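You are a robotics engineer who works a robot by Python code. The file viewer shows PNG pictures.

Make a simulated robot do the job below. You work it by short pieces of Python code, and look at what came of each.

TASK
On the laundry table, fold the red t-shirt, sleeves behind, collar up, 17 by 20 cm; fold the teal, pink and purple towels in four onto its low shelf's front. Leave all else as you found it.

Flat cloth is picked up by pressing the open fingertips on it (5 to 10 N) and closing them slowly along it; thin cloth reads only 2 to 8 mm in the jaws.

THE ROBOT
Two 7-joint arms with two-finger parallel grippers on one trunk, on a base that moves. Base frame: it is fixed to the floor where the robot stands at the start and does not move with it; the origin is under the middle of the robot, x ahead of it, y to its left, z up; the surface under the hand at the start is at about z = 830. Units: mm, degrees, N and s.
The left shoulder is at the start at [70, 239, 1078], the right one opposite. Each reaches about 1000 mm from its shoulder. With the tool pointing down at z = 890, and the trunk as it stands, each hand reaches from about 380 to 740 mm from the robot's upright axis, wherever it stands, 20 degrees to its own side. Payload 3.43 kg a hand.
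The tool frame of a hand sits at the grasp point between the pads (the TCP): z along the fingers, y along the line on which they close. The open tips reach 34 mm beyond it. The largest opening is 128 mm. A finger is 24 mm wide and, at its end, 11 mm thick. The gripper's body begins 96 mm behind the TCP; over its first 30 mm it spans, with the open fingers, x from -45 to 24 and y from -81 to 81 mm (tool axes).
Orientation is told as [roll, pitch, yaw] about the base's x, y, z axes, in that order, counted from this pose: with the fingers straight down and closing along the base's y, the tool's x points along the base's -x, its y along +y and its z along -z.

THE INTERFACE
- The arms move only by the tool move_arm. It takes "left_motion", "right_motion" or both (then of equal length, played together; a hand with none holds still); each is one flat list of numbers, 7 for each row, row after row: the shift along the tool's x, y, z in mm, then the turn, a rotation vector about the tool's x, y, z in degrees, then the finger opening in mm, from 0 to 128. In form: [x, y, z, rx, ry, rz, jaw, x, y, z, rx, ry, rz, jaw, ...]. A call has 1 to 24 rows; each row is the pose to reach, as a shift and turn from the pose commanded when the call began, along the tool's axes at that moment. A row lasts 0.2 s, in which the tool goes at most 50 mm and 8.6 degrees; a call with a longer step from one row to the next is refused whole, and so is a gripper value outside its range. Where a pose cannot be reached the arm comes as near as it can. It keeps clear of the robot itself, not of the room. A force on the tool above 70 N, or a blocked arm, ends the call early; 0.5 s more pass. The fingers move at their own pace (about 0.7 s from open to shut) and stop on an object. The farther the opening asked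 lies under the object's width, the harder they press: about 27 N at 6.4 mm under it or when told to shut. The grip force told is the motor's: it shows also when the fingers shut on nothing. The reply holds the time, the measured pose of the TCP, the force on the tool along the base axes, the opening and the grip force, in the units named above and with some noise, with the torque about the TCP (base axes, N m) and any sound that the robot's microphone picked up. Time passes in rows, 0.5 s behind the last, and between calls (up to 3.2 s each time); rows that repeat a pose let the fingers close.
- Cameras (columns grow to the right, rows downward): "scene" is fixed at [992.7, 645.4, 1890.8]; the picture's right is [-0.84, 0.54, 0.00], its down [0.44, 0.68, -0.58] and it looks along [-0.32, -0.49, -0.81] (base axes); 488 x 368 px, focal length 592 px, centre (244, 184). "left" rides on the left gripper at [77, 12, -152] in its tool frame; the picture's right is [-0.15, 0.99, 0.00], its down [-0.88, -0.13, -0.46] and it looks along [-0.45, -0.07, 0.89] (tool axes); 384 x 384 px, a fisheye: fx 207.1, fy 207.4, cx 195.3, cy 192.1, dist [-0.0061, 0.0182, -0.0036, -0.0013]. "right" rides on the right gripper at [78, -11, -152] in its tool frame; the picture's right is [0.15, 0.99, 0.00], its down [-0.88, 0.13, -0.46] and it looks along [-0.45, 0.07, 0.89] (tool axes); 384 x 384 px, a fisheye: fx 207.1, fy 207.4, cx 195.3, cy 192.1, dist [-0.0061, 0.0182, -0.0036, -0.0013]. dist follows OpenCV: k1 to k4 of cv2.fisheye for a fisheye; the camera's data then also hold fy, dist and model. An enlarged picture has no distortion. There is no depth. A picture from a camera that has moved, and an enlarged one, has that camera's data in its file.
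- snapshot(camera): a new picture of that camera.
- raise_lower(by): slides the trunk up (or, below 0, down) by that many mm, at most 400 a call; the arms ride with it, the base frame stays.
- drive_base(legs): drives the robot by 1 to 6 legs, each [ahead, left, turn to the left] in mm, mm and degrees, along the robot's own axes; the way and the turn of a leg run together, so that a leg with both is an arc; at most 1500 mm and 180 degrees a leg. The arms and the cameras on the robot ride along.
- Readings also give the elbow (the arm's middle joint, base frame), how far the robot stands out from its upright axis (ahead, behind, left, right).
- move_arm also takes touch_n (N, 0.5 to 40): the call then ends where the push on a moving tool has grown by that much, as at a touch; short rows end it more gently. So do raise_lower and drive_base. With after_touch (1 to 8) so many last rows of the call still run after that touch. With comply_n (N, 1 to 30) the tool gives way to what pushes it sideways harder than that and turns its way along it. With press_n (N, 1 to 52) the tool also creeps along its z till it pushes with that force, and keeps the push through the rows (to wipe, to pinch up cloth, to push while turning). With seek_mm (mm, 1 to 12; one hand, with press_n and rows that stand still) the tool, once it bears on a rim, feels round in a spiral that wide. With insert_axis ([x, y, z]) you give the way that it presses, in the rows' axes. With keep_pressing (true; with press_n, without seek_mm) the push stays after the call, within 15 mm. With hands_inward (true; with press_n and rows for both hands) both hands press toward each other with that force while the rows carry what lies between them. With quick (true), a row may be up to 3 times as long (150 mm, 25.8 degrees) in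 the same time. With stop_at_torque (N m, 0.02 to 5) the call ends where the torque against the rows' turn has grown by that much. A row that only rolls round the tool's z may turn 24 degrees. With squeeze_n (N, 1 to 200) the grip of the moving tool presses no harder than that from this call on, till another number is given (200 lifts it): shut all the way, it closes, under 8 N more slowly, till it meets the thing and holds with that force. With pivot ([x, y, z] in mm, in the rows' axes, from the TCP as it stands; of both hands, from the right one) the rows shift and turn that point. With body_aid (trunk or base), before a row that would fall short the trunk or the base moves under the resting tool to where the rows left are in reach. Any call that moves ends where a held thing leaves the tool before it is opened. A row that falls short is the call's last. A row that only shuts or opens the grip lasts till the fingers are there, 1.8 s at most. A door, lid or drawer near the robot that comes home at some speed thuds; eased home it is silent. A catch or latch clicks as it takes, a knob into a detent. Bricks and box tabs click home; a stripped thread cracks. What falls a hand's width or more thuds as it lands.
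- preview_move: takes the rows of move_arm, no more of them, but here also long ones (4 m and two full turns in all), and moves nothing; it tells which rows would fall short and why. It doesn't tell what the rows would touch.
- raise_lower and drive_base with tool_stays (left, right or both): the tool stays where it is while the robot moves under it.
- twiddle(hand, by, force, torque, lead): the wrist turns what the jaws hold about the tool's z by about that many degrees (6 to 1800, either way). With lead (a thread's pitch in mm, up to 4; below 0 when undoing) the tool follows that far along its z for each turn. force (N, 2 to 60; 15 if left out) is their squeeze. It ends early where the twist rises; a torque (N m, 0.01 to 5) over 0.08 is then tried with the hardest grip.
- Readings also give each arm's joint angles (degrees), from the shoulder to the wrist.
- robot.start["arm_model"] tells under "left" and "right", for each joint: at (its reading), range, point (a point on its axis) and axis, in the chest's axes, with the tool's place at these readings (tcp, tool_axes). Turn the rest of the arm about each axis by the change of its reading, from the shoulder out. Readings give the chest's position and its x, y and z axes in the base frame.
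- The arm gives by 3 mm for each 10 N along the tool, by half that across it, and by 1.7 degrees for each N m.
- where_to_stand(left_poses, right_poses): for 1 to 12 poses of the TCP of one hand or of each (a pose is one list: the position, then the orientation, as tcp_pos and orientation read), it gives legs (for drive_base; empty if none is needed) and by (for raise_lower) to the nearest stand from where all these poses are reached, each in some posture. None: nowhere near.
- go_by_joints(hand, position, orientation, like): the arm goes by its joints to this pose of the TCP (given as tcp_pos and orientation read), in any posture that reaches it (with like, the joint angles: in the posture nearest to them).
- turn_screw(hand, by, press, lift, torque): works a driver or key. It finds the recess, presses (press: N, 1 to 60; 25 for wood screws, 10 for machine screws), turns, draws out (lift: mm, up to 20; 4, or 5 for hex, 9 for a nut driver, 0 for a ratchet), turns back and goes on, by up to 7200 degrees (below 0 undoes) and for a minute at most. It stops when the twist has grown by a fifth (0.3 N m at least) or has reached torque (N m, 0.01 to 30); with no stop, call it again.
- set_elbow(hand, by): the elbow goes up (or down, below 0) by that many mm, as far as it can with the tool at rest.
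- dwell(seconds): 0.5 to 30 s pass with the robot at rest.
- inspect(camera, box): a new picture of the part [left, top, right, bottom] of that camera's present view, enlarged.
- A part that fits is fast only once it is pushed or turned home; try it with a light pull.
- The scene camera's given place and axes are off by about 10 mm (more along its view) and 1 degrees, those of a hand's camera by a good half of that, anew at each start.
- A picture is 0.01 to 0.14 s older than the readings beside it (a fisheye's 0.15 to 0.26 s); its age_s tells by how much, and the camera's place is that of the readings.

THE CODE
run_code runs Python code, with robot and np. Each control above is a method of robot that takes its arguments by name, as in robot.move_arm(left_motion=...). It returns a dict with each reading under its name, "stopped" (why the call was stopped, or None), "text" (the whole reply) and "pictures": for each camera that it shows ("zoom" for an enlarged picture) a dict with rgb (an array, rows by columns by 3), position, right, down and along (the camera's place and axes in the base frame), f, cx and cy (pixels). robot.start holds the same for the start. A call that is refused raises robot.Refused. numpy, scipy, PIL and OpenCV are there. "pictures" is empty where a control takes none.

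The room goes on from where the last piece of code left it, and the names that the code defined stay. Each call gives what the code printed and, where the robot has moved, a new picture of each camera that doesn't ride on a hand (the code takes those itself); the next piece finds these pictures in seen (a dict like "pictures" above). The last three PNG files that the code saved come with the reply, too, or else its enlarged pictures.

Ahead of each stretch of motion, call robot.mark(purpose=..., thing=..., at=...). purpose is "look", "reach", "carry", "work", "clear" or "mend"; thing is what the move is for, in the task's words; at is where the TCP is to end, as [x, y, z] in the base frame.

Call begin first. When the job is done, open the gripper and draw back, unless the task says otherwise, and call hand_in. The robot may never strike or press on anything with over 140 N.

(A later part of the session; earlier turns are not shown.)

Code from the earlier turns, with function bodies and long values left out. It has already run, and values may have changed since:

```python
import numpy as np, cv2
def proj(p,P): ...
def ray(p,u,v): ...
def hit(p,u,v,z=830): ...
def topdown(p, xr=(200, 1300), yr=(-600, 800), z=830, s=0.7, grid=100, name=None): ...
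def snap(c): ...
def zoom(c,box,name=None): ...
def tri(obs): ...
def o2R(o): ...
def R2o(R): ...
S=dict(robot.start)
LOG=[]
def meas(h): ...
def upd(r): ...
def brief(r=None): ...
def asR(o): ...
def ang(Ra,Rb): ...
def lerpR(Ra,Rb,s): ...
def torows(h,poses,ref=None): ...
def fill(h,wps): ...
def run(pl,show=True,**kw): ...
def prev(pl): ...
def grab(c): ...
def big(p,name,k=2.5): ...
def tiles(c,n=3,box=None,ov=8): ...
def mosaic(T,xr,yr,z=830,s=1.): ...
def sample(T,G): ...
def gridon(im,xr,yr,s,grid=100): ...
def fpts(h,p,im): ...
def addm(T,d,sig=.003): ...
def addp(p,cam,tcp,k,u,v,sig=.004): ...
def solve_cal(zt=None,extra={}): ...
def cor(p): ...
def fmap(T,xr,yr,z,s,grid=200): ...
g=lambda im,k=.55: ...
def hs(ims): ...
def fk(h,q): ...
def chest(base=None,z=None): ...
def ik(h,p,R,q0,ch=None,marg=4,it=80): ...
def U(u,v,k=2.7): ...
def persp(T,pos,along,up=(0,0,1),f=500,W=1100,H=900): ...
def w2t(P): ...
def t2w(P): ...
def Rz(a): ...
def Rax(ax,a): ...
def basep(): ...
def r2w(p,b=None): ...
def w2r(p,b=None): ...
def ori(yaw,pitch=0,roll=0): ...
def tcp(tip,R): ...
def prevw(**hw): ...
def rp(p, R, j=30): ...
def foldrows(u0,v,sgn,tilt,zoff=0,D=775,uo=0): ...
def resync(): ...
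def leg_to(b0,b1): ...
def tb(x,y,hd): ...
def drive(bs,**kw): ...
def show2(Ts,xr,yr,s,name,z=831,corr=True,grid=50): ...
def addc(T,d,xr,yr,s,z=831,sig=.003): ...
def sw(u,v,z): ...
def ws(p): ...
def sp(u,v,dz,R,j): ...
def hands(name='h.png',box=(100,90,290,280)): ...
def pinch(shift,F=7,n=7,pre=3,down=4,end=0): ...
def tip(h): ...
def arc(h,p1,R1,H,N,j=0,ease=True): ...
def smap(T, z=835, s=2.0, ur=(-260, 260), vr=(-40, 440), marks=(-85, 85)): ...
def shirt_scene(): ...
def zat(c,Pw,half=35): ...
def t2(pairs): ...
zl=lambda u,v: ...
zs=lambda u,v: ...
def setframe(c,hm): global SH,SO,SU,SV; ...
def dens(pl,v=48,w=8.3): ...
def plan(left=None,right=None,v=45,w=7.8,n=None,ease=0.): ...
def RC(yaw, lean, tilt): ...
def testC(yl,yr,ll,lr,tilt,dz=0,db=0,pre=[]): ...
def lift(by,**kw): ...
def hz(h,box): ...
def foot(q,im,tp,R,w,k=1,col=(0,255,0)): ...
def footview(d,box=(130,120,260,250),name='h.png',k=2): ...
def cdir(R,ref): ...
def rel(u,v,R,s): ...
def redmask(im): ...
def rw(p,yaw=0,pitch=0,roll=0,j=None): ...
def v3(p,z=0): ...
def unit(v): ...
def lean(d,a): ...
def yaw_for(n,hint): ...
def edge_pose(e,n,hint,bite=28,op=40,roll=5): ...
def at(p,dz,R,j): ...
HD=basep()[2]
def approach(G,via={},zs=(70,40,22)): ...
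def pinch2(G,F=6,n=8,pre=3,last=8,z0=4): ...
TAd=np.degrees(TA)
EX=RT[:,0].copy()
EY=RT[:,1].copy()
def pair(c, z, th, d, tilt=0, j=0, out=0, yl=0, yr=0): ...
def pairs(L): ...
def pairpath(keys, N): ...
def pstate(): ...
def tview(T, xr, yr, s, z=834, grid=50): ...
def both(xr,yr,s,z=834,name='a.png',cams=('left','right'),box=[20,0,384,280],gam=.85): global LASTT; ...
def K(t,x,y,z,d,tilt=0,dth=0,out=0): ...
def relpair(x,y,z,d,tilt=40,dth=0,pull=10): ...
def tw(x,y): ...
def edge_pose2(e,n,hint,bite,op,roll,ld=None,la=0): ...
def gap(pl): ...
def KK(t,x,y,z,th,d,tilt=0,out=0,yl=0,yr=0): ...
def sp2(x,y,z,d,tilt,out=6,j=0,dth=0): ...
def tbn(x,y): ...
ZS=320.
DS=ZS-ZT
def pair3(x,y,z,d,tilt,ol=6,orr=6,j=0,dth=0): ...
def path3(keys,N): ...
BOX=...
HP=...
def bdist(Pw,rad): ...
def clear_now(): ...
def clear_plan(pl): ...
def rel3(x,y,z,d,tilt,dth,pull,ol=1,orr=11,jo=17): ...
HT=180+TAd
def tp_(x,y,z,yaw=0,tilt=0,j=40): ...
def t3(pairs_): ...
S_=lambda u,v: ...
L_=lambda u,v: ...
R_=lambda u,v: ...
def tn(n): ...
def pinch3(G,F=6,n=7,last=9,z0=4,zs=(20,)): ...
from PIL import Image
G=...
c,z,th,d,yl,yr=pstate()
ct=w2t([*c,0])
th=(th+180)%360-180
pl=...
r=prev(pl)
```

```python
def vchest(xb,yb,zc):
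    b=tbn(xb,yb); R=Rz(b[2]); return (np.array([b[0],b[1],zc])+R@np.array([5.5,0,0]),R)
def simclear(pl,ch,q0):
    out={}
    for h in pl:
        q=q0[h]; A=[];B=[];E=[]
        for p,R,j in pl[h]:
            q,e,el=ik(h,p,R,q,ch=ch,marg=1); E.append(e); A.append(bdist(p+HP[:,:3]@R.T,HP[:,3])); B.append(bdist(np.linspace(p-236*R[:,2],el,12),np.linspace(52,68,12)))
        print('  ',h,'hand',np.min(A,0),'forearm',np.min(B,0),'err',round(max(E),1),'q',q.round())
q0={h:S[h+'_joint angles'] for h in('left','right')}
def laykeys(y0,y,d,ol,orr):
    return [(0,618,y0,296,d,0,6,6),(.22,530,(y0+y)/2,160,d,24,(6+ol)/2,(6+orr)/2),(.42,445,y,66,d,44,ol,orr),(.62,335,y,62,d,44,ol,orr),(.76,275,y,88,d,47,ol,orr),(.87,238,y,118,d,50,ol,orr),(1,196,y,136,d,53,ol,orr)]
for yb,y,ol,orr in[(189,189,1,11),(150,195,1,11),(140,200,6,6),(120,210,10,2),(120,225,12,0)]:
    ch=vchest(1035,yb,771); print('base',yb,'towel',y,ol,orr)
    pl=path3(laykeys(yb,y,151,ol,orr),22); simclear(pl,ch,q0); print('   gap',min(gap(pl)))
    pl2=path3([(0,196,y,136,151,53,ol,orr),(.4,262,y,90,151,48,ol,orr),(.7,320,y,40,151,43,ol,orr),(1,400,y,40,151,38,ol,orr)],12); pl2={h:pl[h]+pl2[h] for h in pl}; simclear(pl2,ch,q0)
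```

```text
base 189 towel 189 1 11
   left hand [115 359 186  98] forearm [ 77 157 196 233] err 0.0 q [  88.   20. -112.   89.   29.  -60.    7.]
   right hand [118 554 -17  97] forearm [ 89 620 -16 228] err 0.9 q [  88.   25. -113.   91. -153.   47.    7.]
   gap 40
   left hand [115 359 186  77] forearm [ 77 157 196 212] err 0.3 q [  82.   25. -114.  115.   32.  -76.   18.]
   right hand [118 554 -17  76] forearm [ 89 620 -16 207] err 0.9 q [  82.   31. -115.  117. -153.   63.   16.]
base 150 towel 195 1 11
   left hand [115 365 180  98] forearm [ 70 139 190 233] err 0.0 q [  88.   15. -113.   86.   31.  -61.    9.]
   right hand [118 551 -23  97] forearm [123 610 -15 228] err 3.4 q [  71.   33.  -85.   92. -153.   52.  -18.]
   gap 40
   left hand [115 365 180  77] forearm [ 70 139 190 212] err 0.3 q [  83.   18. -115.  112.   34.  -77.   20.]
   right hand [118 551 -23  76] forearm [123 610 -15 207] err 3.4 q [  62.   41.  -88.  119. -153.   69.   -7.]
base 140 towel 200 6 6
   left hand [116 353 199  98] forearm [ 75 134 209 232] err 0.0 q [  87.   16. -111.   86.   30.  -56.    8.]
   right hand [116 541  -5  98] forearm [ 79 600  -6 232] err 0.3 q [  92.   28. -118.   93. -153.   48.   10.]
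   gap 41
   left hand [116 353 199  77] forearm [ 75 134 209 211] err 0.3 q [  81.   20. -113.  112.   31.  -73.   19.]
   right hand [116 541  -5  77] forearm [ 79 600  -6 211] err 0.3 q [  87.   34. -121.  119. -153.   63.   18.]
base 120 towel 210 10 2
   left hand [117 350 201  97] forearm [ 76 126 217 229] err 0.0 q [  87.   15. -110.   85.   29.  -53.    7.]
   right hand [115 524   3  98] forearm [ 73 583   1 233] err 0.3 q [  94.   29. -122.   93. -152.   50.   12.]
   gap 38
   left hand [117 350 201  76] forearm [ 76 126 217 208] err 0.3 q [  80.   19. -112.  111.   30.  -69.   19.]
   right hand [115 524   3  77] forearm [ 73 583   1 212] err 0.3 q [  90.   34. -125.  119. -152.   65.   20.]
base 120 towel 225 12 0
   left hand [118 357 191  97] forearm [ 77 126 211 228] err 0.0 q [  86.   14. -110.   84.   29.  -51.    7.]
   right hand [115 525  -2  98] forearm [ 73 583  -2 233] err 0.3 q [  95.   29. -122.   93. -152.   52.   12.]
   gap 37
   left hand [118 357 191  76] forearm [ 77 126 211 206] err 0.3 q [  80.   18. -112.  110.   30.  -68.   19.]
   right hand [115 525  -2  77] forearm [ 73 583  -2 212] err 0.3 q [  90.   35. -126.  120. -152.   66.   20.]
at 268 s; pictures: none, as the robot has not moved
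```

```python
for yb,zc,y,ol,orr in[(110,771,197,15,-3),(80,771,197,15,-3),(140,771,197,15,-3),(110,740,197,15,-3),(110,771,200,18,-6),(60,771,200,18,-6)]:
    ch=vchest(1035,yb,zc); print('base',yb,zc,'towel',y,ol,orr)
    pl=path3(laykeys(yb,y,151,ol,orr),22)
    pl2=path3([(0,196,y,136,151,53,ol,orr),(.4,262,y,90,151,48,ol,orr),(.7,320,y,40,151,43,ol,orr),(1,400,y,40,151,38,ol,orr)],12); pl2={h:pl[h]+pl2[h] for h in pl}; simclear(pl2,ch,q0); print('   gap',min(gap(pl2)))
    for tl,ln in[(35,0),(35,-15)]:
        R=lean(EX,tl)@lean(-EY,ln)@ori(90+TAd)
        sl={'left':pl2['left']+[(tcp(t2w([290,yy,ZS+12]),R),R,60) for yy in(50,-50,-150,-215,-260,-305)]}; simclear(sl,ch,q0)
```

```text
base 110 771 towel 197 15 -3
   left hand [120 321 227  75] forearm [ 82 122 253 203] err 0.3 q [  79.   23. -110.  112.   27.  -64.   16.]
   right hand [115 511  38  77] forearm [ 64 563  15 212] err 0.3 q [  91.   30. -127.  119. -149.   70.   23.]
   gap 35
   left hand [120  -9 227  56] forearm [ 82  24 253 189] err 0.3 q [  89.   52. -124.   90.   48.  -33.  -21.]
   left hand [120  10 180  53] forearm [ 82  70 190 181] err 0.3 q [  87.   46. -123.   92.   39.  -53.   -9.]
base 80 771 towel 197 15 -3
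   left hand [120 321 227  75] forearm [ 79 112 253 203] err 0.3 q [  79.   18. -111.  110.   28.  -65.   18.]
   right hand [115 489  38  77] forearm [ 69 546  18 212] err 0.3 q [  91.   34. -127.  119. -150.   69.   21.]
   gap 35
   left hand [120  -9 227  56] forearm [ 79  24 253 189] err 0.3 q [  89.   50. -124.   92.   45.  -36.  -16.]
   left hand [120  10 180  53] forearm [ 79  67 190 181] err 0.3 q [  88.   43. -124.   93.   39.  -55.   -6.]
base 140 771 towel 197 15 -3
   left hand [120 321 227  75] forearm [ 86 133 253 203] err 0.3 q [  78.   27. -110.  114.   26.  -63.   14.]
   right hand [115 511  38  77] forearm [ 59 563  13 212] err 0.3 q [  91.   25. -127.  117. -147.   71.   26.]
   gap 35
   left hand [120  -9 227  56] forearm [ 86  24 253 189] err 0.3 q [  89.   54. -125.   88.   51.  -30.  -26.]
   left hand [120  10 180  53] forearm [ 86  74 190 181] err 0.3 q [  87.   49. -122.   91.   40.  -51.  -12.]
base 110 740 towel 197 15 -3
   left hand [120 321 227  75] forearm [ 88 121 253 203] err 0.3 q [  81.   23. -109.  114.   31.  -65.   15.]
   right hand [115 511  38  77] forearm [ 70 563  15 212] err 0.3 q [  94.   31. -126.  121. -145.   71.   22.]
   gap 35
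   left hand [120  -9 227  56] forearm [ 88  24 253 189] err 0.3 q [  91.   54. -123.   93.   51.  -36.  -25.]
   left hand [120  10 180  53] forearm [ 88  70 190 181] err 0.3 q [  90.   47. -122.   95.   42.  -55.  -11.]
base 110 771 towel 200 18 -6
   left hand [122 315 231  74] forearm [ 86 123 263 200] err 0.3 q [  77.   24. -109.  112.   26.  -61.   15.]
   right hand [116 504  49  77] forearm [ 61 552  19 211] err 0.3 q [  92.   28. -128.  118. -147.   73.   24.]
   gap 33
   left hand [122  -9 231  56] forearm [ 86  24 259 189] err 0.3 q [  88.   52. -124.   90.   48.  -33.  -21.]
   left hand [122  10 180  53] forearm [ 86  70 190 181] err 0.3 q [  87.   46. -122.   92.   39.  -54.   -9.]
base 60 771 towel 200 18 -6
   left hand [122 312 231  74] forearm [ 80 106 263 200] err 0.3 q [  78.   17. -110.  108.   27.  -62.   18.]
   right hand [116 472  49  77] forearm [ 70 529  24 211] err 0.3 q [  91.   35. -128.  120. -150.   70.   20.]
   gap 33
   left hand [122  -9 231  56] forearm [ 80  24 259 189] err 0.3 q [  88.   48. -124.   93.   44.  -38.  -13.]
   left hand [122  10 180  53] forearm [ 80  64 190 181] err 0.3 q [  88.   41. -124.   94.   39.  -57.   -4.]
at 268 s; pictures: none, as the robot has not moved
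```

```python
for xb,yb,zc,y,ol,orr in[(1035,60,771,186,15,-3),(1035,20,771,186,15,-3),(1060,60,771,186,15,-3),(1060,60,750,186,15,-3),(1060,100,750,186,15,-3),(1080,100,750,186,15,-3),(1080,100,750,192,14,-2)]:
    ch=vchest(xb,yb,zc); print('base',xb,yb,zc,'towel',y,ol,orr)
    pl=path3(laykeys(yb,y,151,ol,orr),22)
    pl2=path3([(0,196,y,136,151,53,ol,orr),(.4,262,y,90,151,48,ol,orr),(.7,320,y,40,151,43,ol,orr),(1,400,y,40,151,38,ol,orr)],12); pl2={h:pl[h]+pl2[h] for h in pl}; simclear(pl2,ch,q0); print('   gap',min(gap(pl2)))
    R=lean(EX,35)@lean(-EY,-12)@ori(90+TAd)
    sl={'left':pl2['left']+[(tcp(t2w([290,yy,ZS+12]),R),R,60) for yy in(50,-50,-150,-215,-260)]}; simclear(sl,ch,q0)
```

```text
base 1035 60 771 towel 186 15 -3
   left hand [120 310 238  75] forearm [ 78 106 264 203] err 0.3 q [  79.   17. -111.  109.   29.  -65.   18.]
   right hand [115 472  49  77] forearm [ 71 529  25 212] err 0.3 q [  91.   36. -127.  120. -151.   68.   20.]
   gap 35
   left hand [120  38 194  54] forearm [ 78  78 204 184] err 0.3 q [  87.   39. -122.   95.   40.  -57.   -2.]
base 1035 20 771 towel 186 15 -3
   left hand [120 286 238  75] forearm [ 75  95 264 203] err 0.3 q [  80.   12. -111.  105.   30.  -66.   20.]
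   right hand [115 440  49  77] forearm [ 79 496  30 212] err 0.3 q [  90.   42. -127.  120. -153.   65.   16.]
   gap 35
   left hand [120  38 194  54] forearm [ 75  71 204 184] err 0.3 q [  87.   34. -123.   95.   41.  -60.    1.]
base 1060 60 771 towel 186 15 -3
   left hand [120 310 238  75] forearm [ 92 131 264 203] err 0.3 q [  79.   17. -109.  105.   30.  -62.   14.]
   right hand [115 472  49  77] forearm [ 81 529  31 212] err 0.3 q [  90.   35. -125.  115. -149.   66.   16.]
   gap 35
   left hand [120  38 194  54] forearm [ 92  85 204 184] err 0.3 q [  86.   37. -120.   90.   42.  -56.   -7.]
base 1060 60 750 towel 186 15 -3
   left hand [120 310 238  75] forearm [ 95 130 264 203] err 0.3 q [  80.   18. -108.  106.   32.  -63.   14.]
   right hand [115 472  49  77] forearm [ 85 529  31 212] err 0.3 q [  92.   36. -124.  117. -147.   66.   15.]
   gap 35
   left hand [120  38 194  54] forearm [ 95  85 204 184] err 0.3 q [  88.   38. -119.   92.   44.  -57.   -8.]
base 1060 100 750 towel 186 15 -3
   left hand [120 310 238  75] forearm [ 98 143 264 203] err 0.3 q [  80.   23. -108.  110.   31.  -62.   12.]
   right hand [115 500  49  77] forearm [ 80 552  27 212] err 0.3 q [  93.   30. -125.  116. -145.   68.   19.]
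   gap 35
   left hand [120  38 194  54] forearm [ 98  91 204 184] err 0.3 q [  87.   42. -118.   91.   44.  -55.  -12.]
base 1080 100 750 towel 186 15 -3
   left hand [120 310 238  75] forearm [105 163 264 203] err 0.3 q [  79.   23. -106.  106.   33.  -60.    9.]
   right hand [115 500  49  77] forearm [ 87 552  32 212] err 0.3 q [  92.   30. -123.  112. -144.   66.   16.]
   gap 35
   left hand [120  38 194  54] forearm [105  96 204 184] err 0.3 q [  86.   41. -117.   86.   45.  -54.  -15.]
base 1080 100 750 towel 192 14 -2
   left hand [119 319 229  75] forearm [104 162 253 204] err 0.3 q [  80.   22. -107.  106.   33.  -62.   10.]
   right hand [115 505  39  77] forearm [ 89 563  26 212] err 0.3 q [  92.   32. -123.  113. -144.   65.   15.]
   gap 35
   left hand [119  38 194  54] forearm [104  96 204 184] err 0.3 q [  86.   40. -117.   86.   46.  -53.  -15.]
at 268 s; pictures: none, as the robot has not moved
```

```python
ims=[snap(h)['rgb'] for h in('left','right')]
Image.fromarray(cv2.resize(g(np.hstack(ims),.7),None,fx=2,fy=2,interpolation=cv2.INTER_CUBIC)).save('h.png')
both((300,1700),(-900,800),.45,z=0,box=[0,0,384,384],gam=.7)
```

```text
at 272 s; pictures: h.png, a.png
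```

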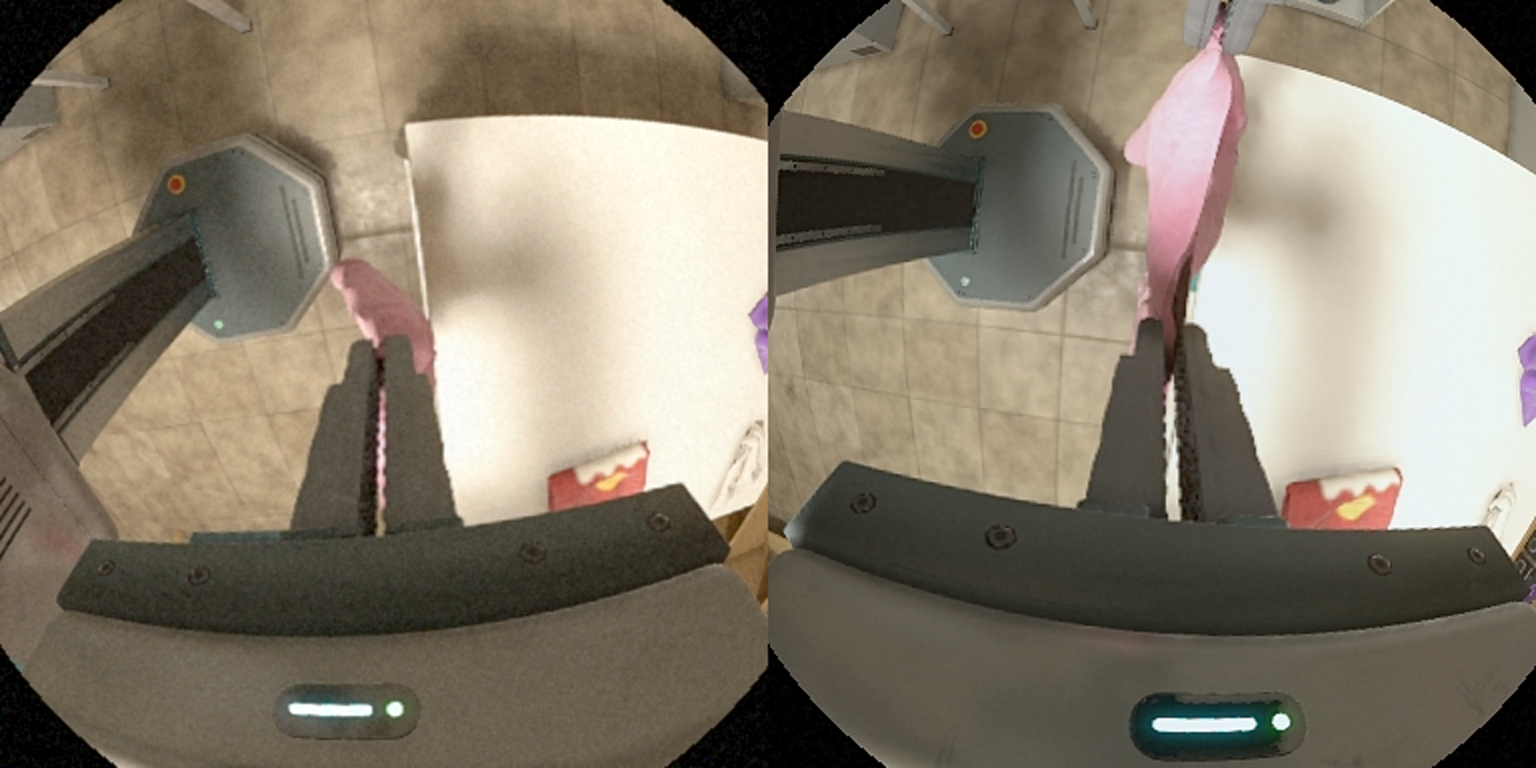

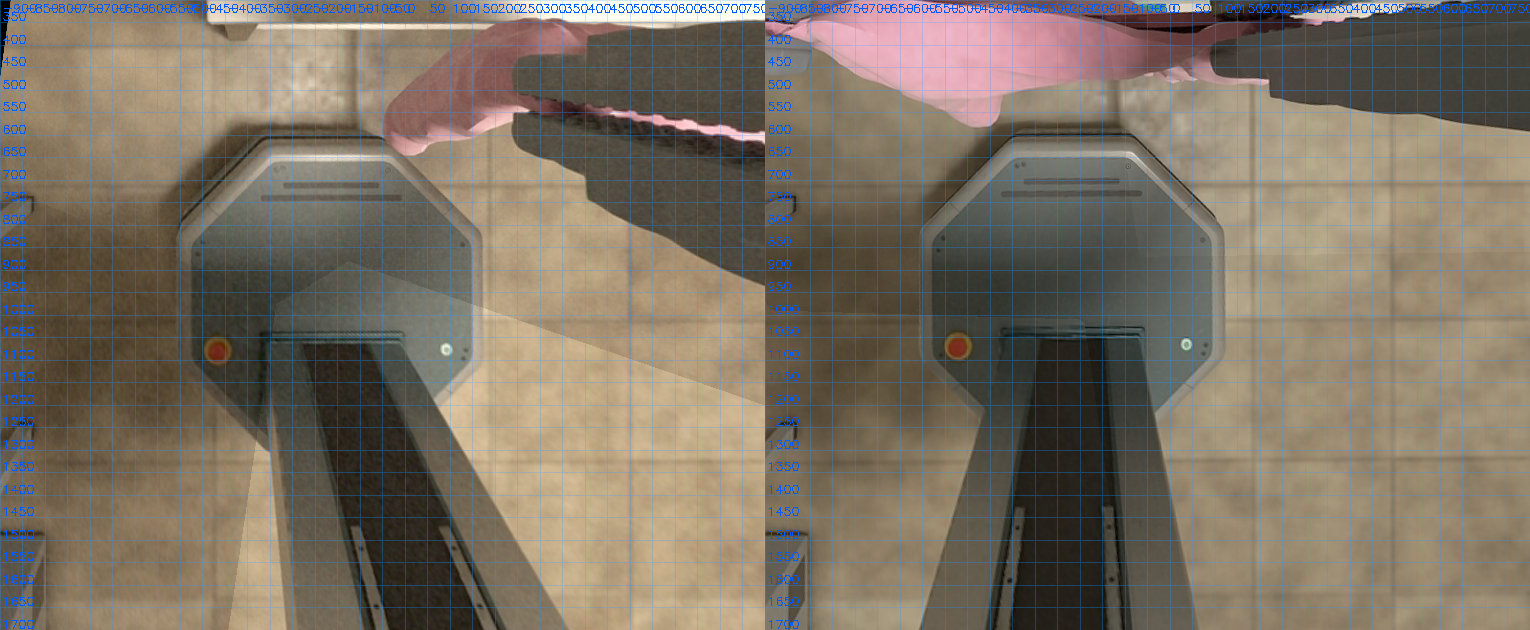

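```python
robot.mark(purpose='carry',thing='pink towel',at=t2w([655,145,640]).round().tolist())
r=drive([tbn(1075,70)])
if not r['stopped']:
    clear_now(); lift(-400); lift(-90); clear_now()
    print(w2t(tip('left')),w2t(tip('right')),pstate())
    both((100,480),(-400,400),.95,z=ZS+4,box=[0,0,384,330],gam=.7)
```

```text
legs [[-215.8, -275.5, -0.3]]
t 275.4 stopped: None
  left [1400.6, 17.7, 1127.2] [0.1, -6.1, 84.8] F [0.3, 0.5, -0.2] w 4.4 g 27.5 q [104.4, 32.2, -85.6, 131.0, 105.9, -85.1, 9.2]
  right [1414.3, 174.1, 1129.6] [0.1, 5.8, 85.0] F [-0.5, -0.2, -0.3] w 6.3 g 13.6 q [115.6, 31.8, -98.2, 130.9, -70.7, 74.6, 6.2]
base [1823.7, 61.6, 175.2] want [1824.3   62.2  175.5] table frame [1074.   69.    0.] out [520.0, 300.0, 510.0, 510.0]
left hand [406, 551, 567, 875] forearm [501, 533, 682, 991] elbow_t [ 636. -369. 1348.]
right hand [409, 666, 482, 877] forearm [541, 767, 587, 1028] elbow_t [ 662.  509. 1412.]
t 280.8 stopped: None
  left [1401.2, 17.4, 728.4] [0.1, -6.1, 84.8] F [0.3, 0.9, -0.3] w 4.4 g 27.1 q [104.4, 32.2, -85.5, 130.9, 105.9, -85.2, 9.0]
  right [1415.0, 174.0, 730.9] [0.1, 5.8, 85.0] F [-0.5, 0.0, -0.2] w 6.3 g 13.3 q [115.6, 31.8, -98.2, 130.8, -70.6, 74.7, 6.0]
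chest [1821.0, 60.9, 851.3]
t 282.7 stopped: None
  left [1401.2, 17.9, 638.0] [0.1, -6.0, 84.8] F [0.5, 1.2, 0.1] w 4.4 g 27.1 q [104.5, 32.2, -85.7, 130.8, 105.8, -85.1, 8.9]
  right [1414.9, 174.6, 640.2] [0.1, 5.8, 85.0] F [-0.7, -0.7, -0.7] w 6.3 g 13.7 q [115.5, 31.8, -98.2, 130.7, -70.7, 74.7, 5.9]
chest [1821.4, 60.9, 761.5]
left hand [169, 340, 387, 434] forearm [170, 187, 426, 528] elbow_t [ 636. -369.  859.]
right hand [171, 492, 247, 437] forearm [209, 548, 230, 568] elbow_t [662. 509. 922.]
[656.67665769  -3.85130251 604.18630706] [657.93349575 146.45113046 606.37410742] (array([1408.00221665,   96.31352581]), np.float64(-225.2197927607947), np.float64(85.008326534029), np.float64(150.3076877573406), np.float64(-0.20832653402896995), np.float64(-0.008326534028981314))
at 284 s; pictures: scene, a.png
```

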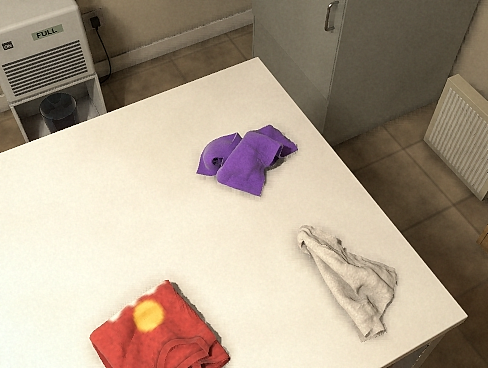

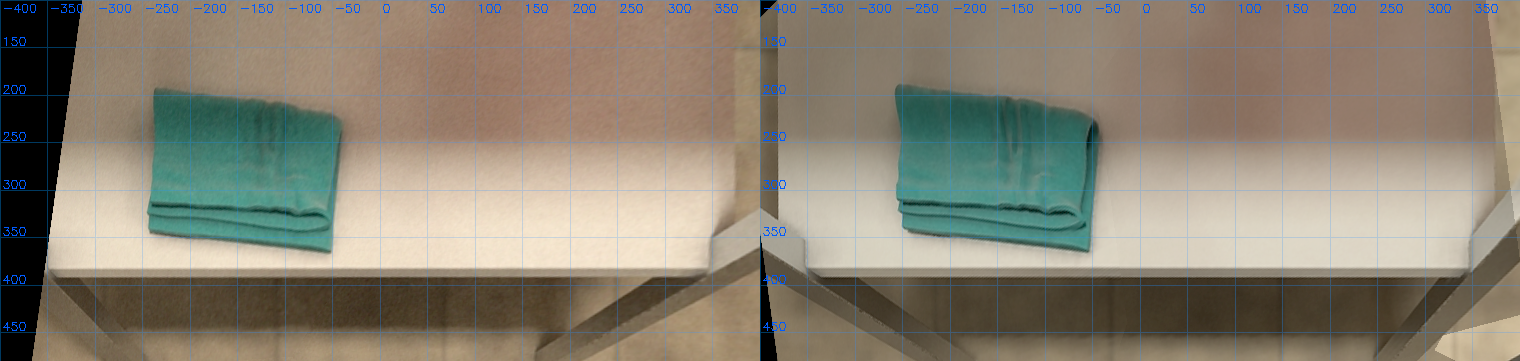

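```python
BOX[1]=((348,-395,0),(388,-350,800)); BOX[2]=((348,349,0),(388,395,800))
YP=183; OL,OR=15,-3
c,z,th,d,_,_=pstate(); ct=w2t([*c,0])
keys=[(0,ct[0],ct[1],z-DS,d,0,6,6,th-90-TAd),(.24,540,150,165,d,24,11,1,0),(.44,448,YP,68,d,44,OL,OR,0),(.62,335,YP,62,d,44,OL,OR,0),(.76,275,YP,86,d,47,OL,OR,0),(.87,236,YP,114,d,50,OL,OR,0),(1,190,YP,138,d,53,OL,OR,0)]
pl=path3(keys,26); clear_plan(pl); print(gap(pl)); r=prev(pl)
```

```text
left hand [118 301 233  96] forearm [ 94 146 259 224] (top, left leg, right leg, shelf)
right hand [113 491  44  98] forearm [ 86 542  29 232] (top, left leg, right leg, shelf)
[39, 39, 38, 38, 37, 37, 36, 35, 35, 34, 34, 34, 34, 34, 34, 34, 34, 34, 34, 34, 34, 34, 34, 34, 34, 34]
every row is in reach
at 284 s; pictures: scene
```

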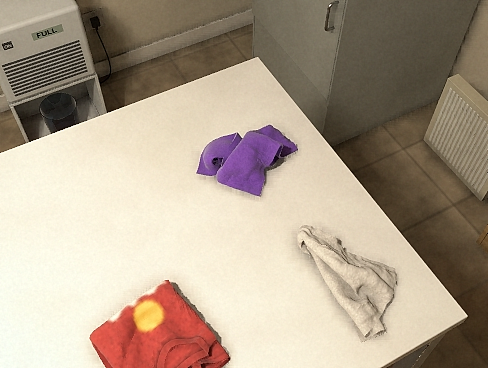

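```python
robot.mark(purpose='carry',thing='pink towel',at=pl['right'][-1][0].round().tolist())
pa={h:v[:16] for h,v in pl.items()}; pb={h:v[16:] for h,v in pl.items()}
r=run(dens(pa)); clear_now(); clear_plan(pb)
p_,R_=meas('right'); q_=S['right_joint angles']; m=1e9
for p,R,j in pb['right']:
    q_,e,el=ik('right',p,R,q_,marg=1); m=min(m,min(bdist(np.linspace(p-236*R[:,2],el,12),np.linspace(52,68,12))))
if m>15 and not r['stopped']:
    run(dens(pb)); clear_now()
both((120,440),(20,360),2.0,z=ZS+4,gam=.7)
```

```text
t 288.2 stopped: None
  left [1113.3, 147.0, 404.5] [45.0, -10.6, 75.4] F [0.0, 1.6, 1.3] w 4.4 g 27.0 q [81.6, 17.8, -108.3, 97.2, 29.2, -56.9, 10.4]
  right [1126.7, 304.0, 406.7] [43.9, -2.1, 83.4] F [-0.2, 0.6, -0.2] w 4.4 g 26.7 q [90.4, 32.7, -120.3, 106.2, -149.2, 62.8, 11.5]
["left joints allow a turn about the tool's z of: [220.0, -240.0]", "right joints allow a turn about the tool's z of: [210.0, -200.0]"]
left hand [194, 309, 233, 95] forearm [151, 151, 284, 232] elbow_t [ 592. -270.  690.]
right hand [189, 498, 53, 98] forearm [160, 557, 110, 241] elbow_t [632. 518. 747.]
left hand [118 301 233  97] forearm [ 95 152 259 224] (top, left leg, right leg, shelf)
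right hand [113 491  44  99] forearm [ 88 542  28 232] (top, left leg, right leg, shelf)
t 290.9 stopped: None
  left [969.7, 157.8, 477.2] [53.9, -9.2, 73.3] F [-0.5, 2.0, 1.2] w 4.4 g 27.0 q [86.0, 12.4, -107.5, 73.5, 34.0, -41.3, -0.9]
  right [983.2, 315.0, 478.2] [52.9, -1.7, 83.0] F [-1.4, 0.9, 0.5] w 4.8 g 27.2 q [93.0, 25.9, -118.2, 83.2, -146.4, 50.2, 3.5]
["left joints allow a turn about the tool's z of: [210.0, -250.0]", "right joints allow a turn about the tool's z of: [210.0, -200.0]"]
left hand [119, 300, 235, 144] forearm [94, 158, 261, 243] elbow_t [ 580. -230.  725.]
right hand [113, 490, 45, 146] forearm [85, 542, 28, 249] elbow_t [610. 472. 770.]
at 291 s; pictures: scene, a.png
```

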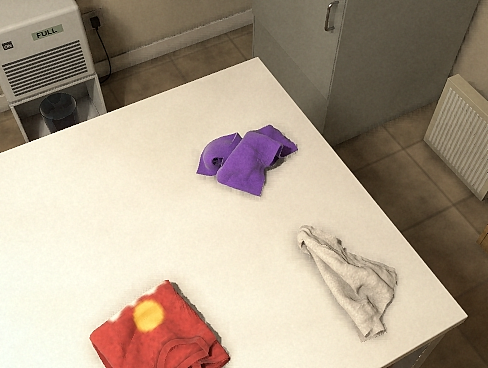

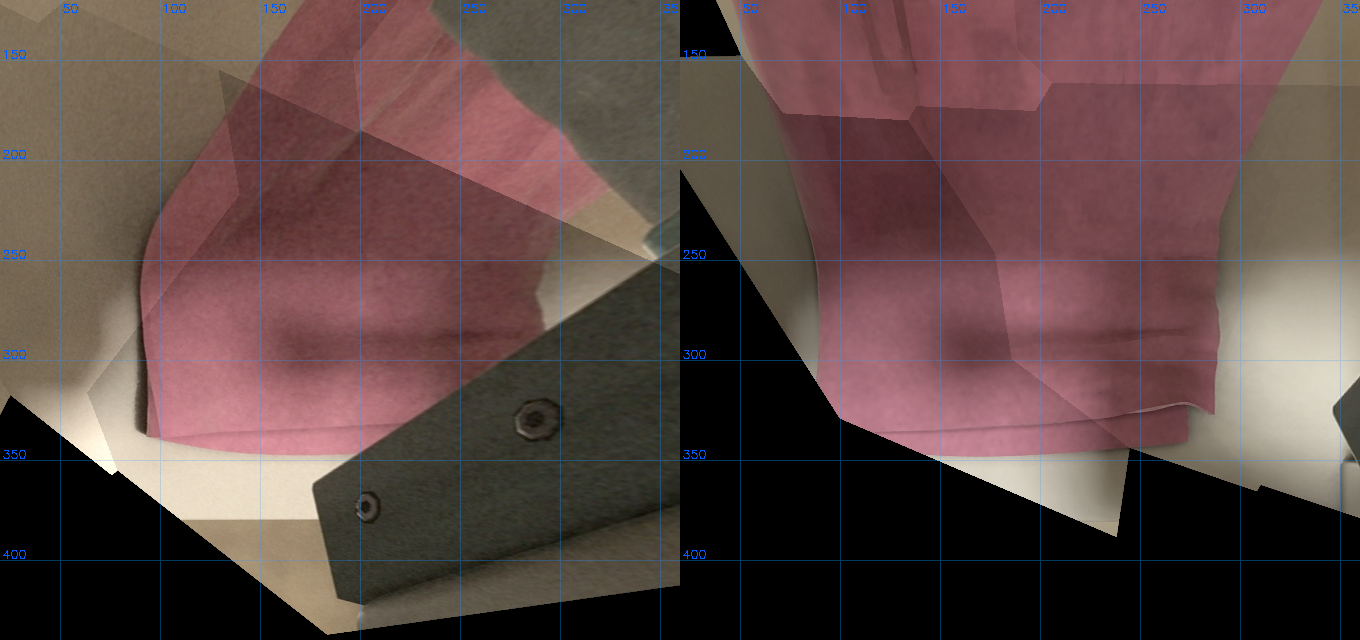

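```python
for te in(50,47,44):
    pl=path3([(0,190,YP,138,d,53,OL,OR,0),(.27,233,YP+1,119,d,53,OL,OR,0),(.56,277,YP+2,91,d,52,OL,OR,0),(.82,308,YP+3,62,d,(52+te)/2,OL,OR,0),(1,323,YP+3,43,d,te,OL,OR,0)],10)
    r=prev(pl)
    if 'every row is in reach' in r['text']: break
print(te); clear_plan(pl)
if 'every row is in reach' in r['text']:
    robot.mark(purpose='work',thing='pink towel',at=pl['right'][-1][0].round().tolist())
    run(dens(pl))
    both((150,420),(40,340),2.3,z=ZS+4,gam=.7); hands(box=(60,60,324,324))
```

```text
every row is in reach
50
left hand [125 302 230  70] forearm [104 154 260 201] (top, left leg, right leg, shelf)
right hand [120 491  48  72] forearm [ 97 543  37 210] (top, left leg, right leg, shelf)
t 294.0 stopped: None
  left [1101.3, 150.9, 383.5] [51.1, -9.5, 73.8] F [-0.7, 1.8, 2.2] w 4.4 g 27.1 q [77.4, 17.3, -107.9, 94.9, 18.3, -57.0, 12.7]
  right [1114.8, 308.0, 385.0] [50.1, -2.0, 83.3] F [-1.6, 0.3, 0.7] w 4.8 g 26.8 q [86.4, 32.5, -120.6, 104.4, -160.1, 63.8, 16.4]
["left joints allow a turn about the tool's z of: [230.0, -230.0]", "right joints allow a turn about the tool's z of: [180.0, -210.0]"]
at 294 s; pictures: scene, a.png, h.png
```

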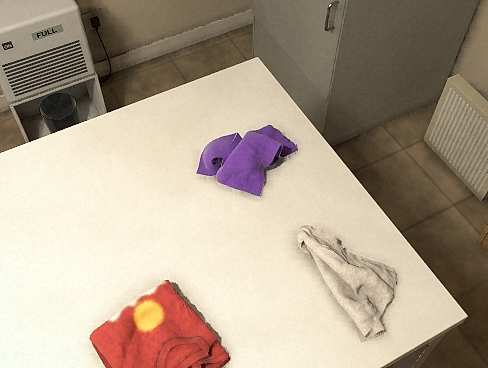

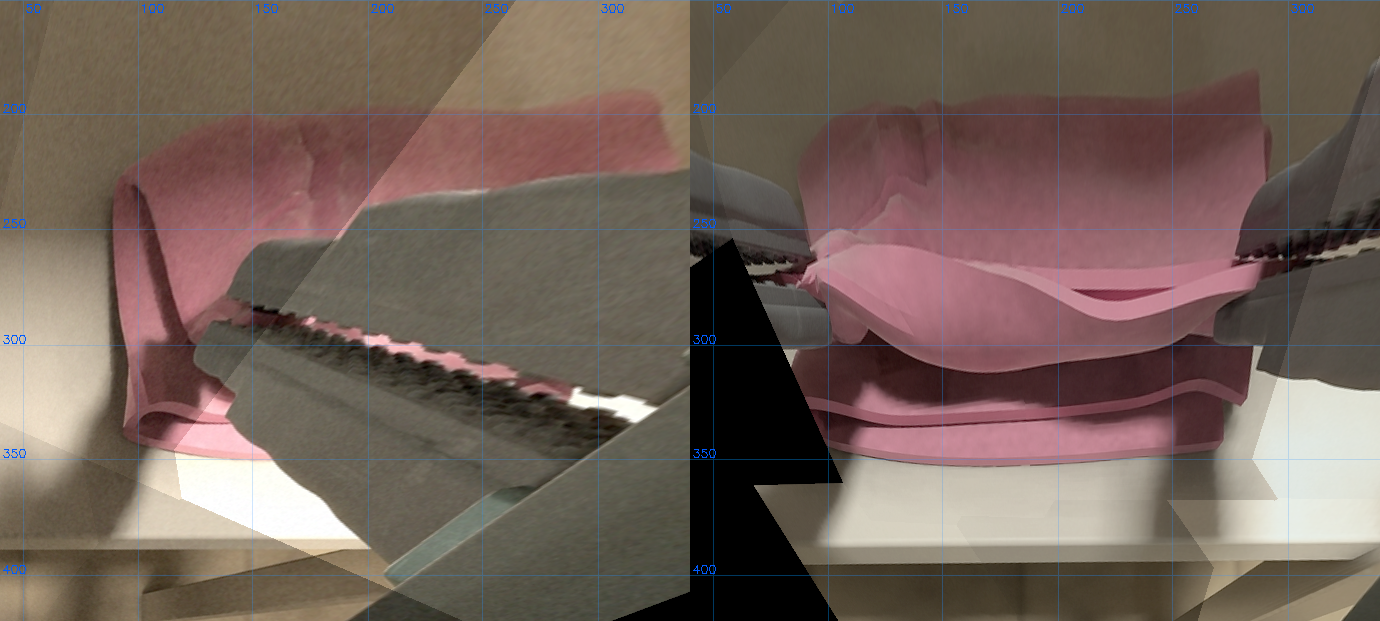

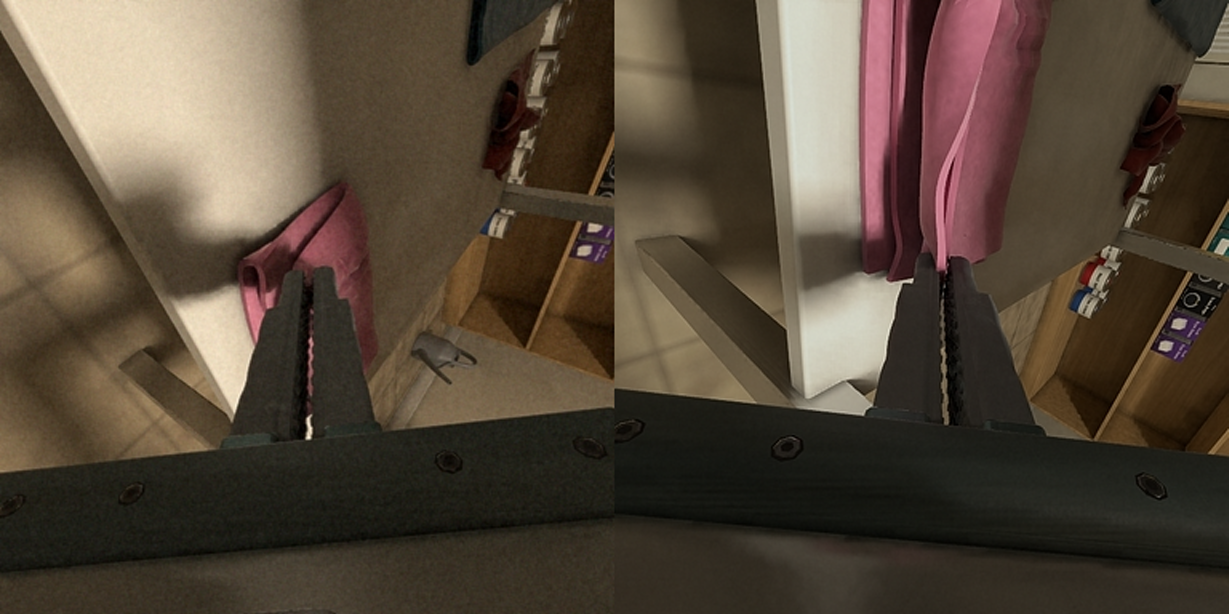

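```python
for te in(48,45,42):
    a=path3([(0,323,YP+3,43,d,50,OL,OR,0),(.5,328,YP+3,33,d,(50+te)/2,OL,OR,-1.3),(1,330,YP+3,27,d,te,OL,OR,-2.3)],2)
    b=rel3(330,YP+3,27,d,te,-2.3,2,OL,OR,18)
    pl={h:a[h]+b[h][1:9] for h in a}
    r=prev(pl)
    if 'every row is in reach' in r['text']: break
print(te); clear_plan(pl)
if 'every row is in reach' in r['text']:
    robot.mark(purpose='clear',thing='pink towel',at=pl['right'][-1][0].round().tolist())
    run(dens(pl))
    both((150,420),(40,340),2.3,z=ZS+6,gam=.7); hands(box=(30,30,354,354))
```

```text
every row is in reach
48
left hand [175 305 232  55] forearm [139 146 288 190] (top, left leg, right leg, shelf)
right hand [177 495  53  58] forearm [170 554 118 204] (top, left leg, right leg, shelf)
t 296.8 stopped: None
  left [1194.8, 142.0, 443.1] [36.0, -12.1, 75.7] F [-0.7, 1.4, 1.0] w 25.5 g 0.1 q [86.2, 20.5, -105.6, 110.9, 41.6, -64.3, 10.4]
  right [1210.7, 299.0, 444.5] [35.0, -2.5, 82.6] F [-1.6, 0.3, 0.2] w 25.5 g 0.0 q [96.7, 36.4, -119.2, 120.2, -136.2, 70.5, 10.6]
["left joints allow a turn about the tool's z of: [230.0, -240.0]", "right joints allow a turn about the tool's z of: [220.0, -200.0]"]
at 297 s; pictures: scene, a.png, h.png
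```

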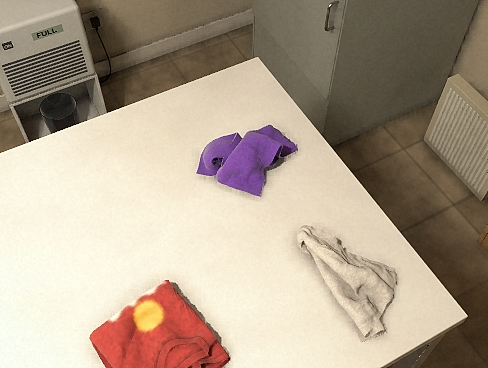

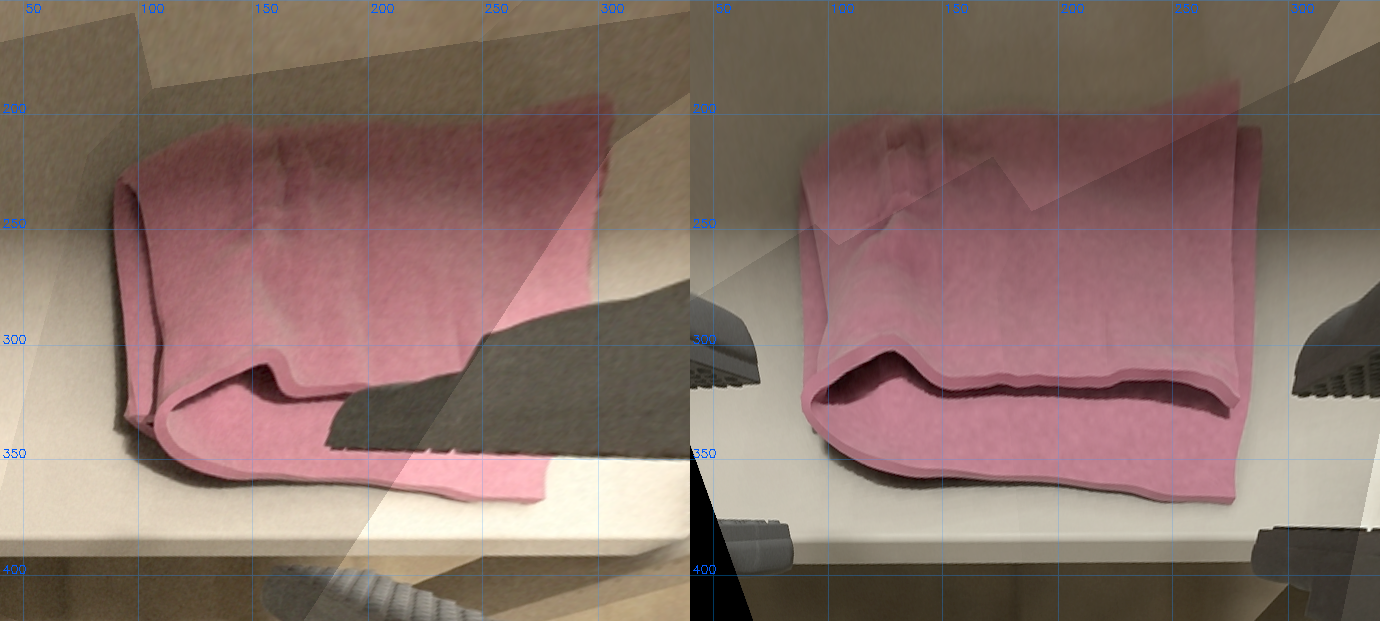

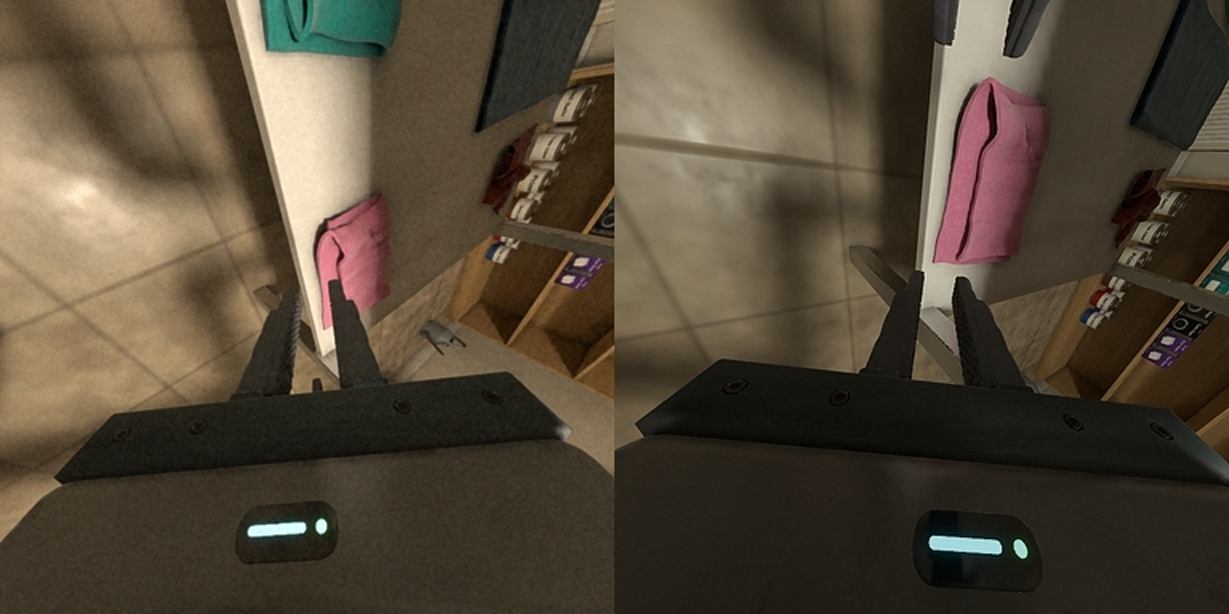

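```python
def sp(x,y,z,yaw,tilt,j): R=lean(EX,tilt)@ori(HT+yaw); return (tcp(t2w([x,y,ZS+z]),R),R,j)
print(w2t(tip('left')),w2t(tip('right')))
pl=plan(left=[sp(375,-20,115,-135,33,55),sp(286,-130,62,-186,32,80)],right=[sp(500,230,200,-90,20,35),sp(600,200,285,-90,8,40)])
pl['left']+=[sp(281,-135,40,-187,32,80)]; pl['right']+=[pl['right'][-1]]
clear_plan(pl); print(gap(pl)); r=prev(pl)
ch=chest(); simclear({'left':pl['left']+[sp(281,-135,12,-187,32,80),sp(281,-190,12,-184,32,80),sp(281,-237,12,-180,32,80),sp(330,-225,80,-180,28,80),sp(450,-170,180,-160,20,60),sp(600,-100,285,-130,8,40)]},ch,{'left':S['left_joint angles']})
```

```text
[422.49166695 109.73669755 417.        ] [425.50833305 260.01411011 417.        ]
left hand [106 123 249  86] forearm [ 80 117 316 220] (top, left leg, right leg, shelf)
right hand [105 500  85 184] forearm [141 556 157 343] (top, left leg, right leg, shelf)
[51, 61, 66, 72, 80, 91, 111, 135, 161, 189, 219, 251, 285, 303]
every row is in reach
   left hand [ 66  22 249  58] forearm [ 80  60 316 193] err 0.1 q [ 138.   34. -129.  130.  109.  -60.  -50.]
at 297 s; pictures: scene
```

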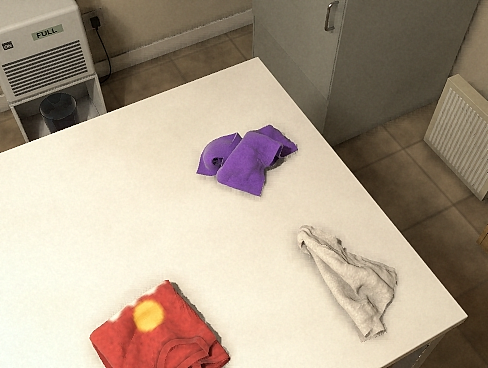

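```python
pl=plan(left=[sp(375,-15,115,-135,33,55),sp(286,-120,62,-186,32,72)],right=[sp(500,230,200,-90,20,35),sp(600,200,285,-90,8,40)])
pl['left']+=[sp(281,-125,38,-187,32,72)]; pl['right']+=[pl['right'][-1]]
r=prev(pl)
if 'every row is in reach' in r['text']:
    robot.mark(purpose='reach',thing='teal towel',at=pl['left'][-1][0].round().tolist())
    run(dens(pl)); clear_now()
    both((130,420),(-390,330),1.6,z=ZS+8,gam=.7,cams=('left',),box=[0,0,384,300]); hands(box=(30,30,354,354))
```

```text
every row is in reach
t 300.8 stopped: None
  left [1034.6, -72.0, 385.9] [-4.3, 31.8, -12.8] F [-1.1, 1.1, 1.2] w 72.5 g 0.1 q [93.1, 28.6, -122.9, 87.0, 57.0, -46.3, -106.8]
  right [1364.7, 228.4, 639.1] [8.0, 0.0, 85.5] F [-0.5, 0.7, -0.7] w 40.3 g 0.0 q [118.8, 35.2, -103.4, 128.5, -77.5, 78.8, -0.2]
["left joints allow a turn about the tool's z of: [80.0, -360.0]", "right joints allow a turn about the tool's z of: [190.0, -170.0]"]
left hand [148, 132, 386, 83] forearm [110, 112, 425, 217] elbow_t [ 613. -350.  761.]
right hand [133, 500, 189, 409] forearm [188, 556, 224, 557] elbow_t [681. 531. 928.]
at 301 s; pictures: scene, a.png, h.png
```

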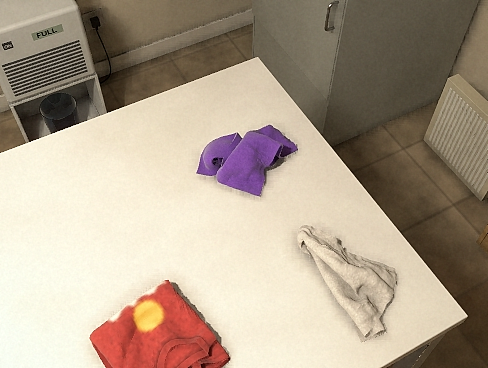

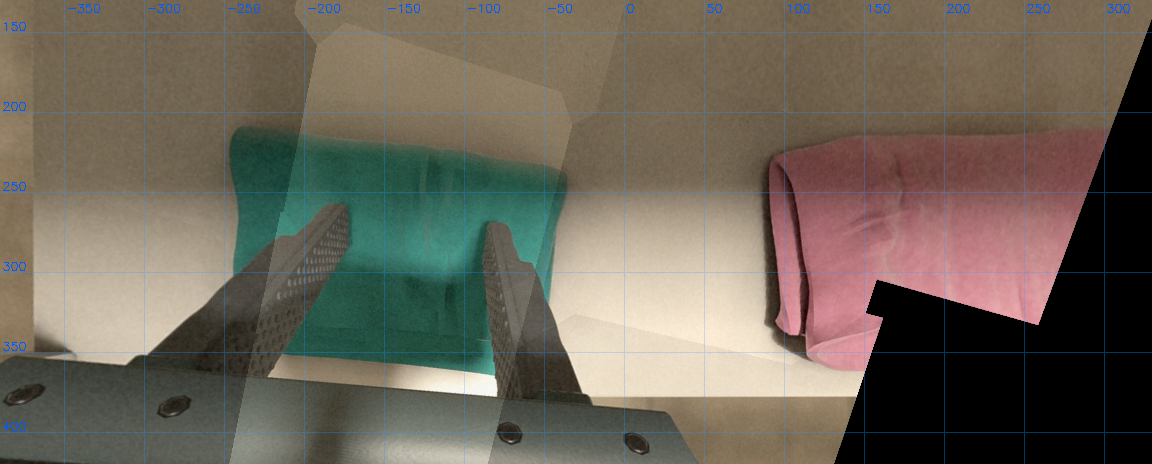

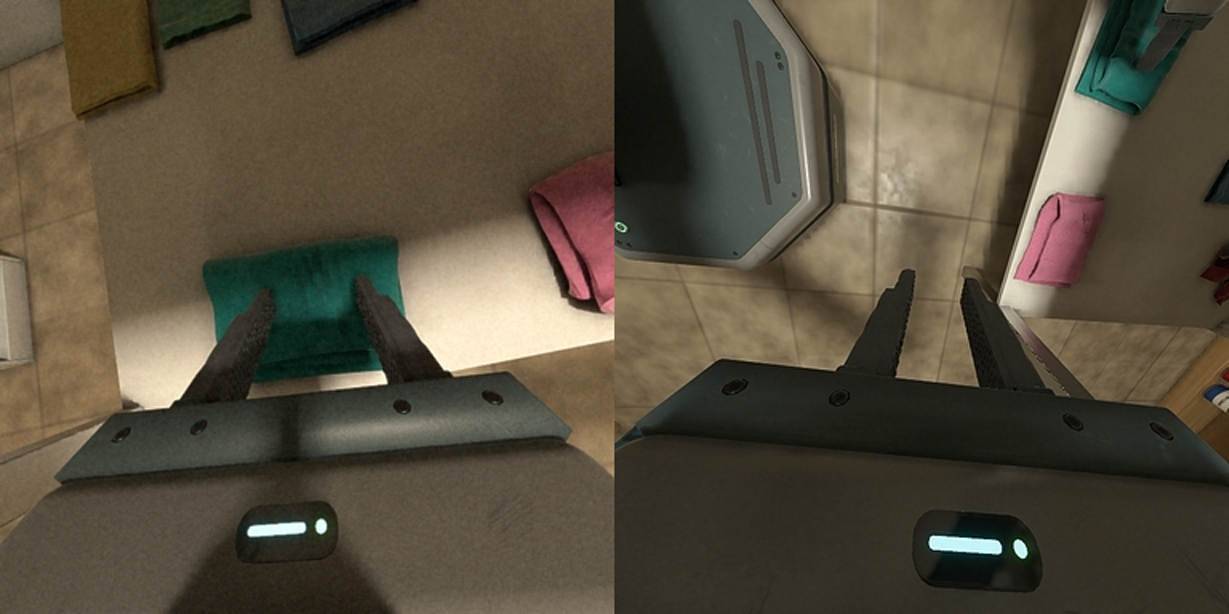

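```python
robot.mark(purpose='work',thing='teal towel',at=sp(281,-224,18,-180,32,72)[0].round().tolist())
pl={'left':[sp(286,-125,26,-187,32,72),sp(286,-125,19,-187,32,72)]+[sp(286,-125,18,-187,32,72)]*2+[sp(286,-125-k*7.5,18,-187+k*.5,32,72) for k in range(1,5)]}
run(pl,press_n=4)
print(w2t(tip('left')))
both((130,420),(-390,130),1.6,z=ZS+8,gam=.7,cams=('left','right'),box=[0,0,384,300])
```

```text
t 303.6 stopped: None
  left [1036.5, -100.5, 368.8] [-2.9, 32.0, -10.5] F [-1.1, 2.0, 5.1] w 70.3 g 1.0 q [91.3, 31.6, -122.8, 87.0, 55.0, -44.4, -106.0]
  right [1364.9, 228.5, 639.2] [8.0, 0.0, 85.5] F [-0.1, -0.1, -0.4] w 40.3 g 0.1 q [118.8, 35.2, -103.4, 128.5, -77.5, 78.8, -0.2]
["left joints allow a turn about the tool's z of: [80.0, -360.0]"]
[ 284.36390254 -153.96631128  340.00329032]
at 304 s; pictures: scene, a.png
```

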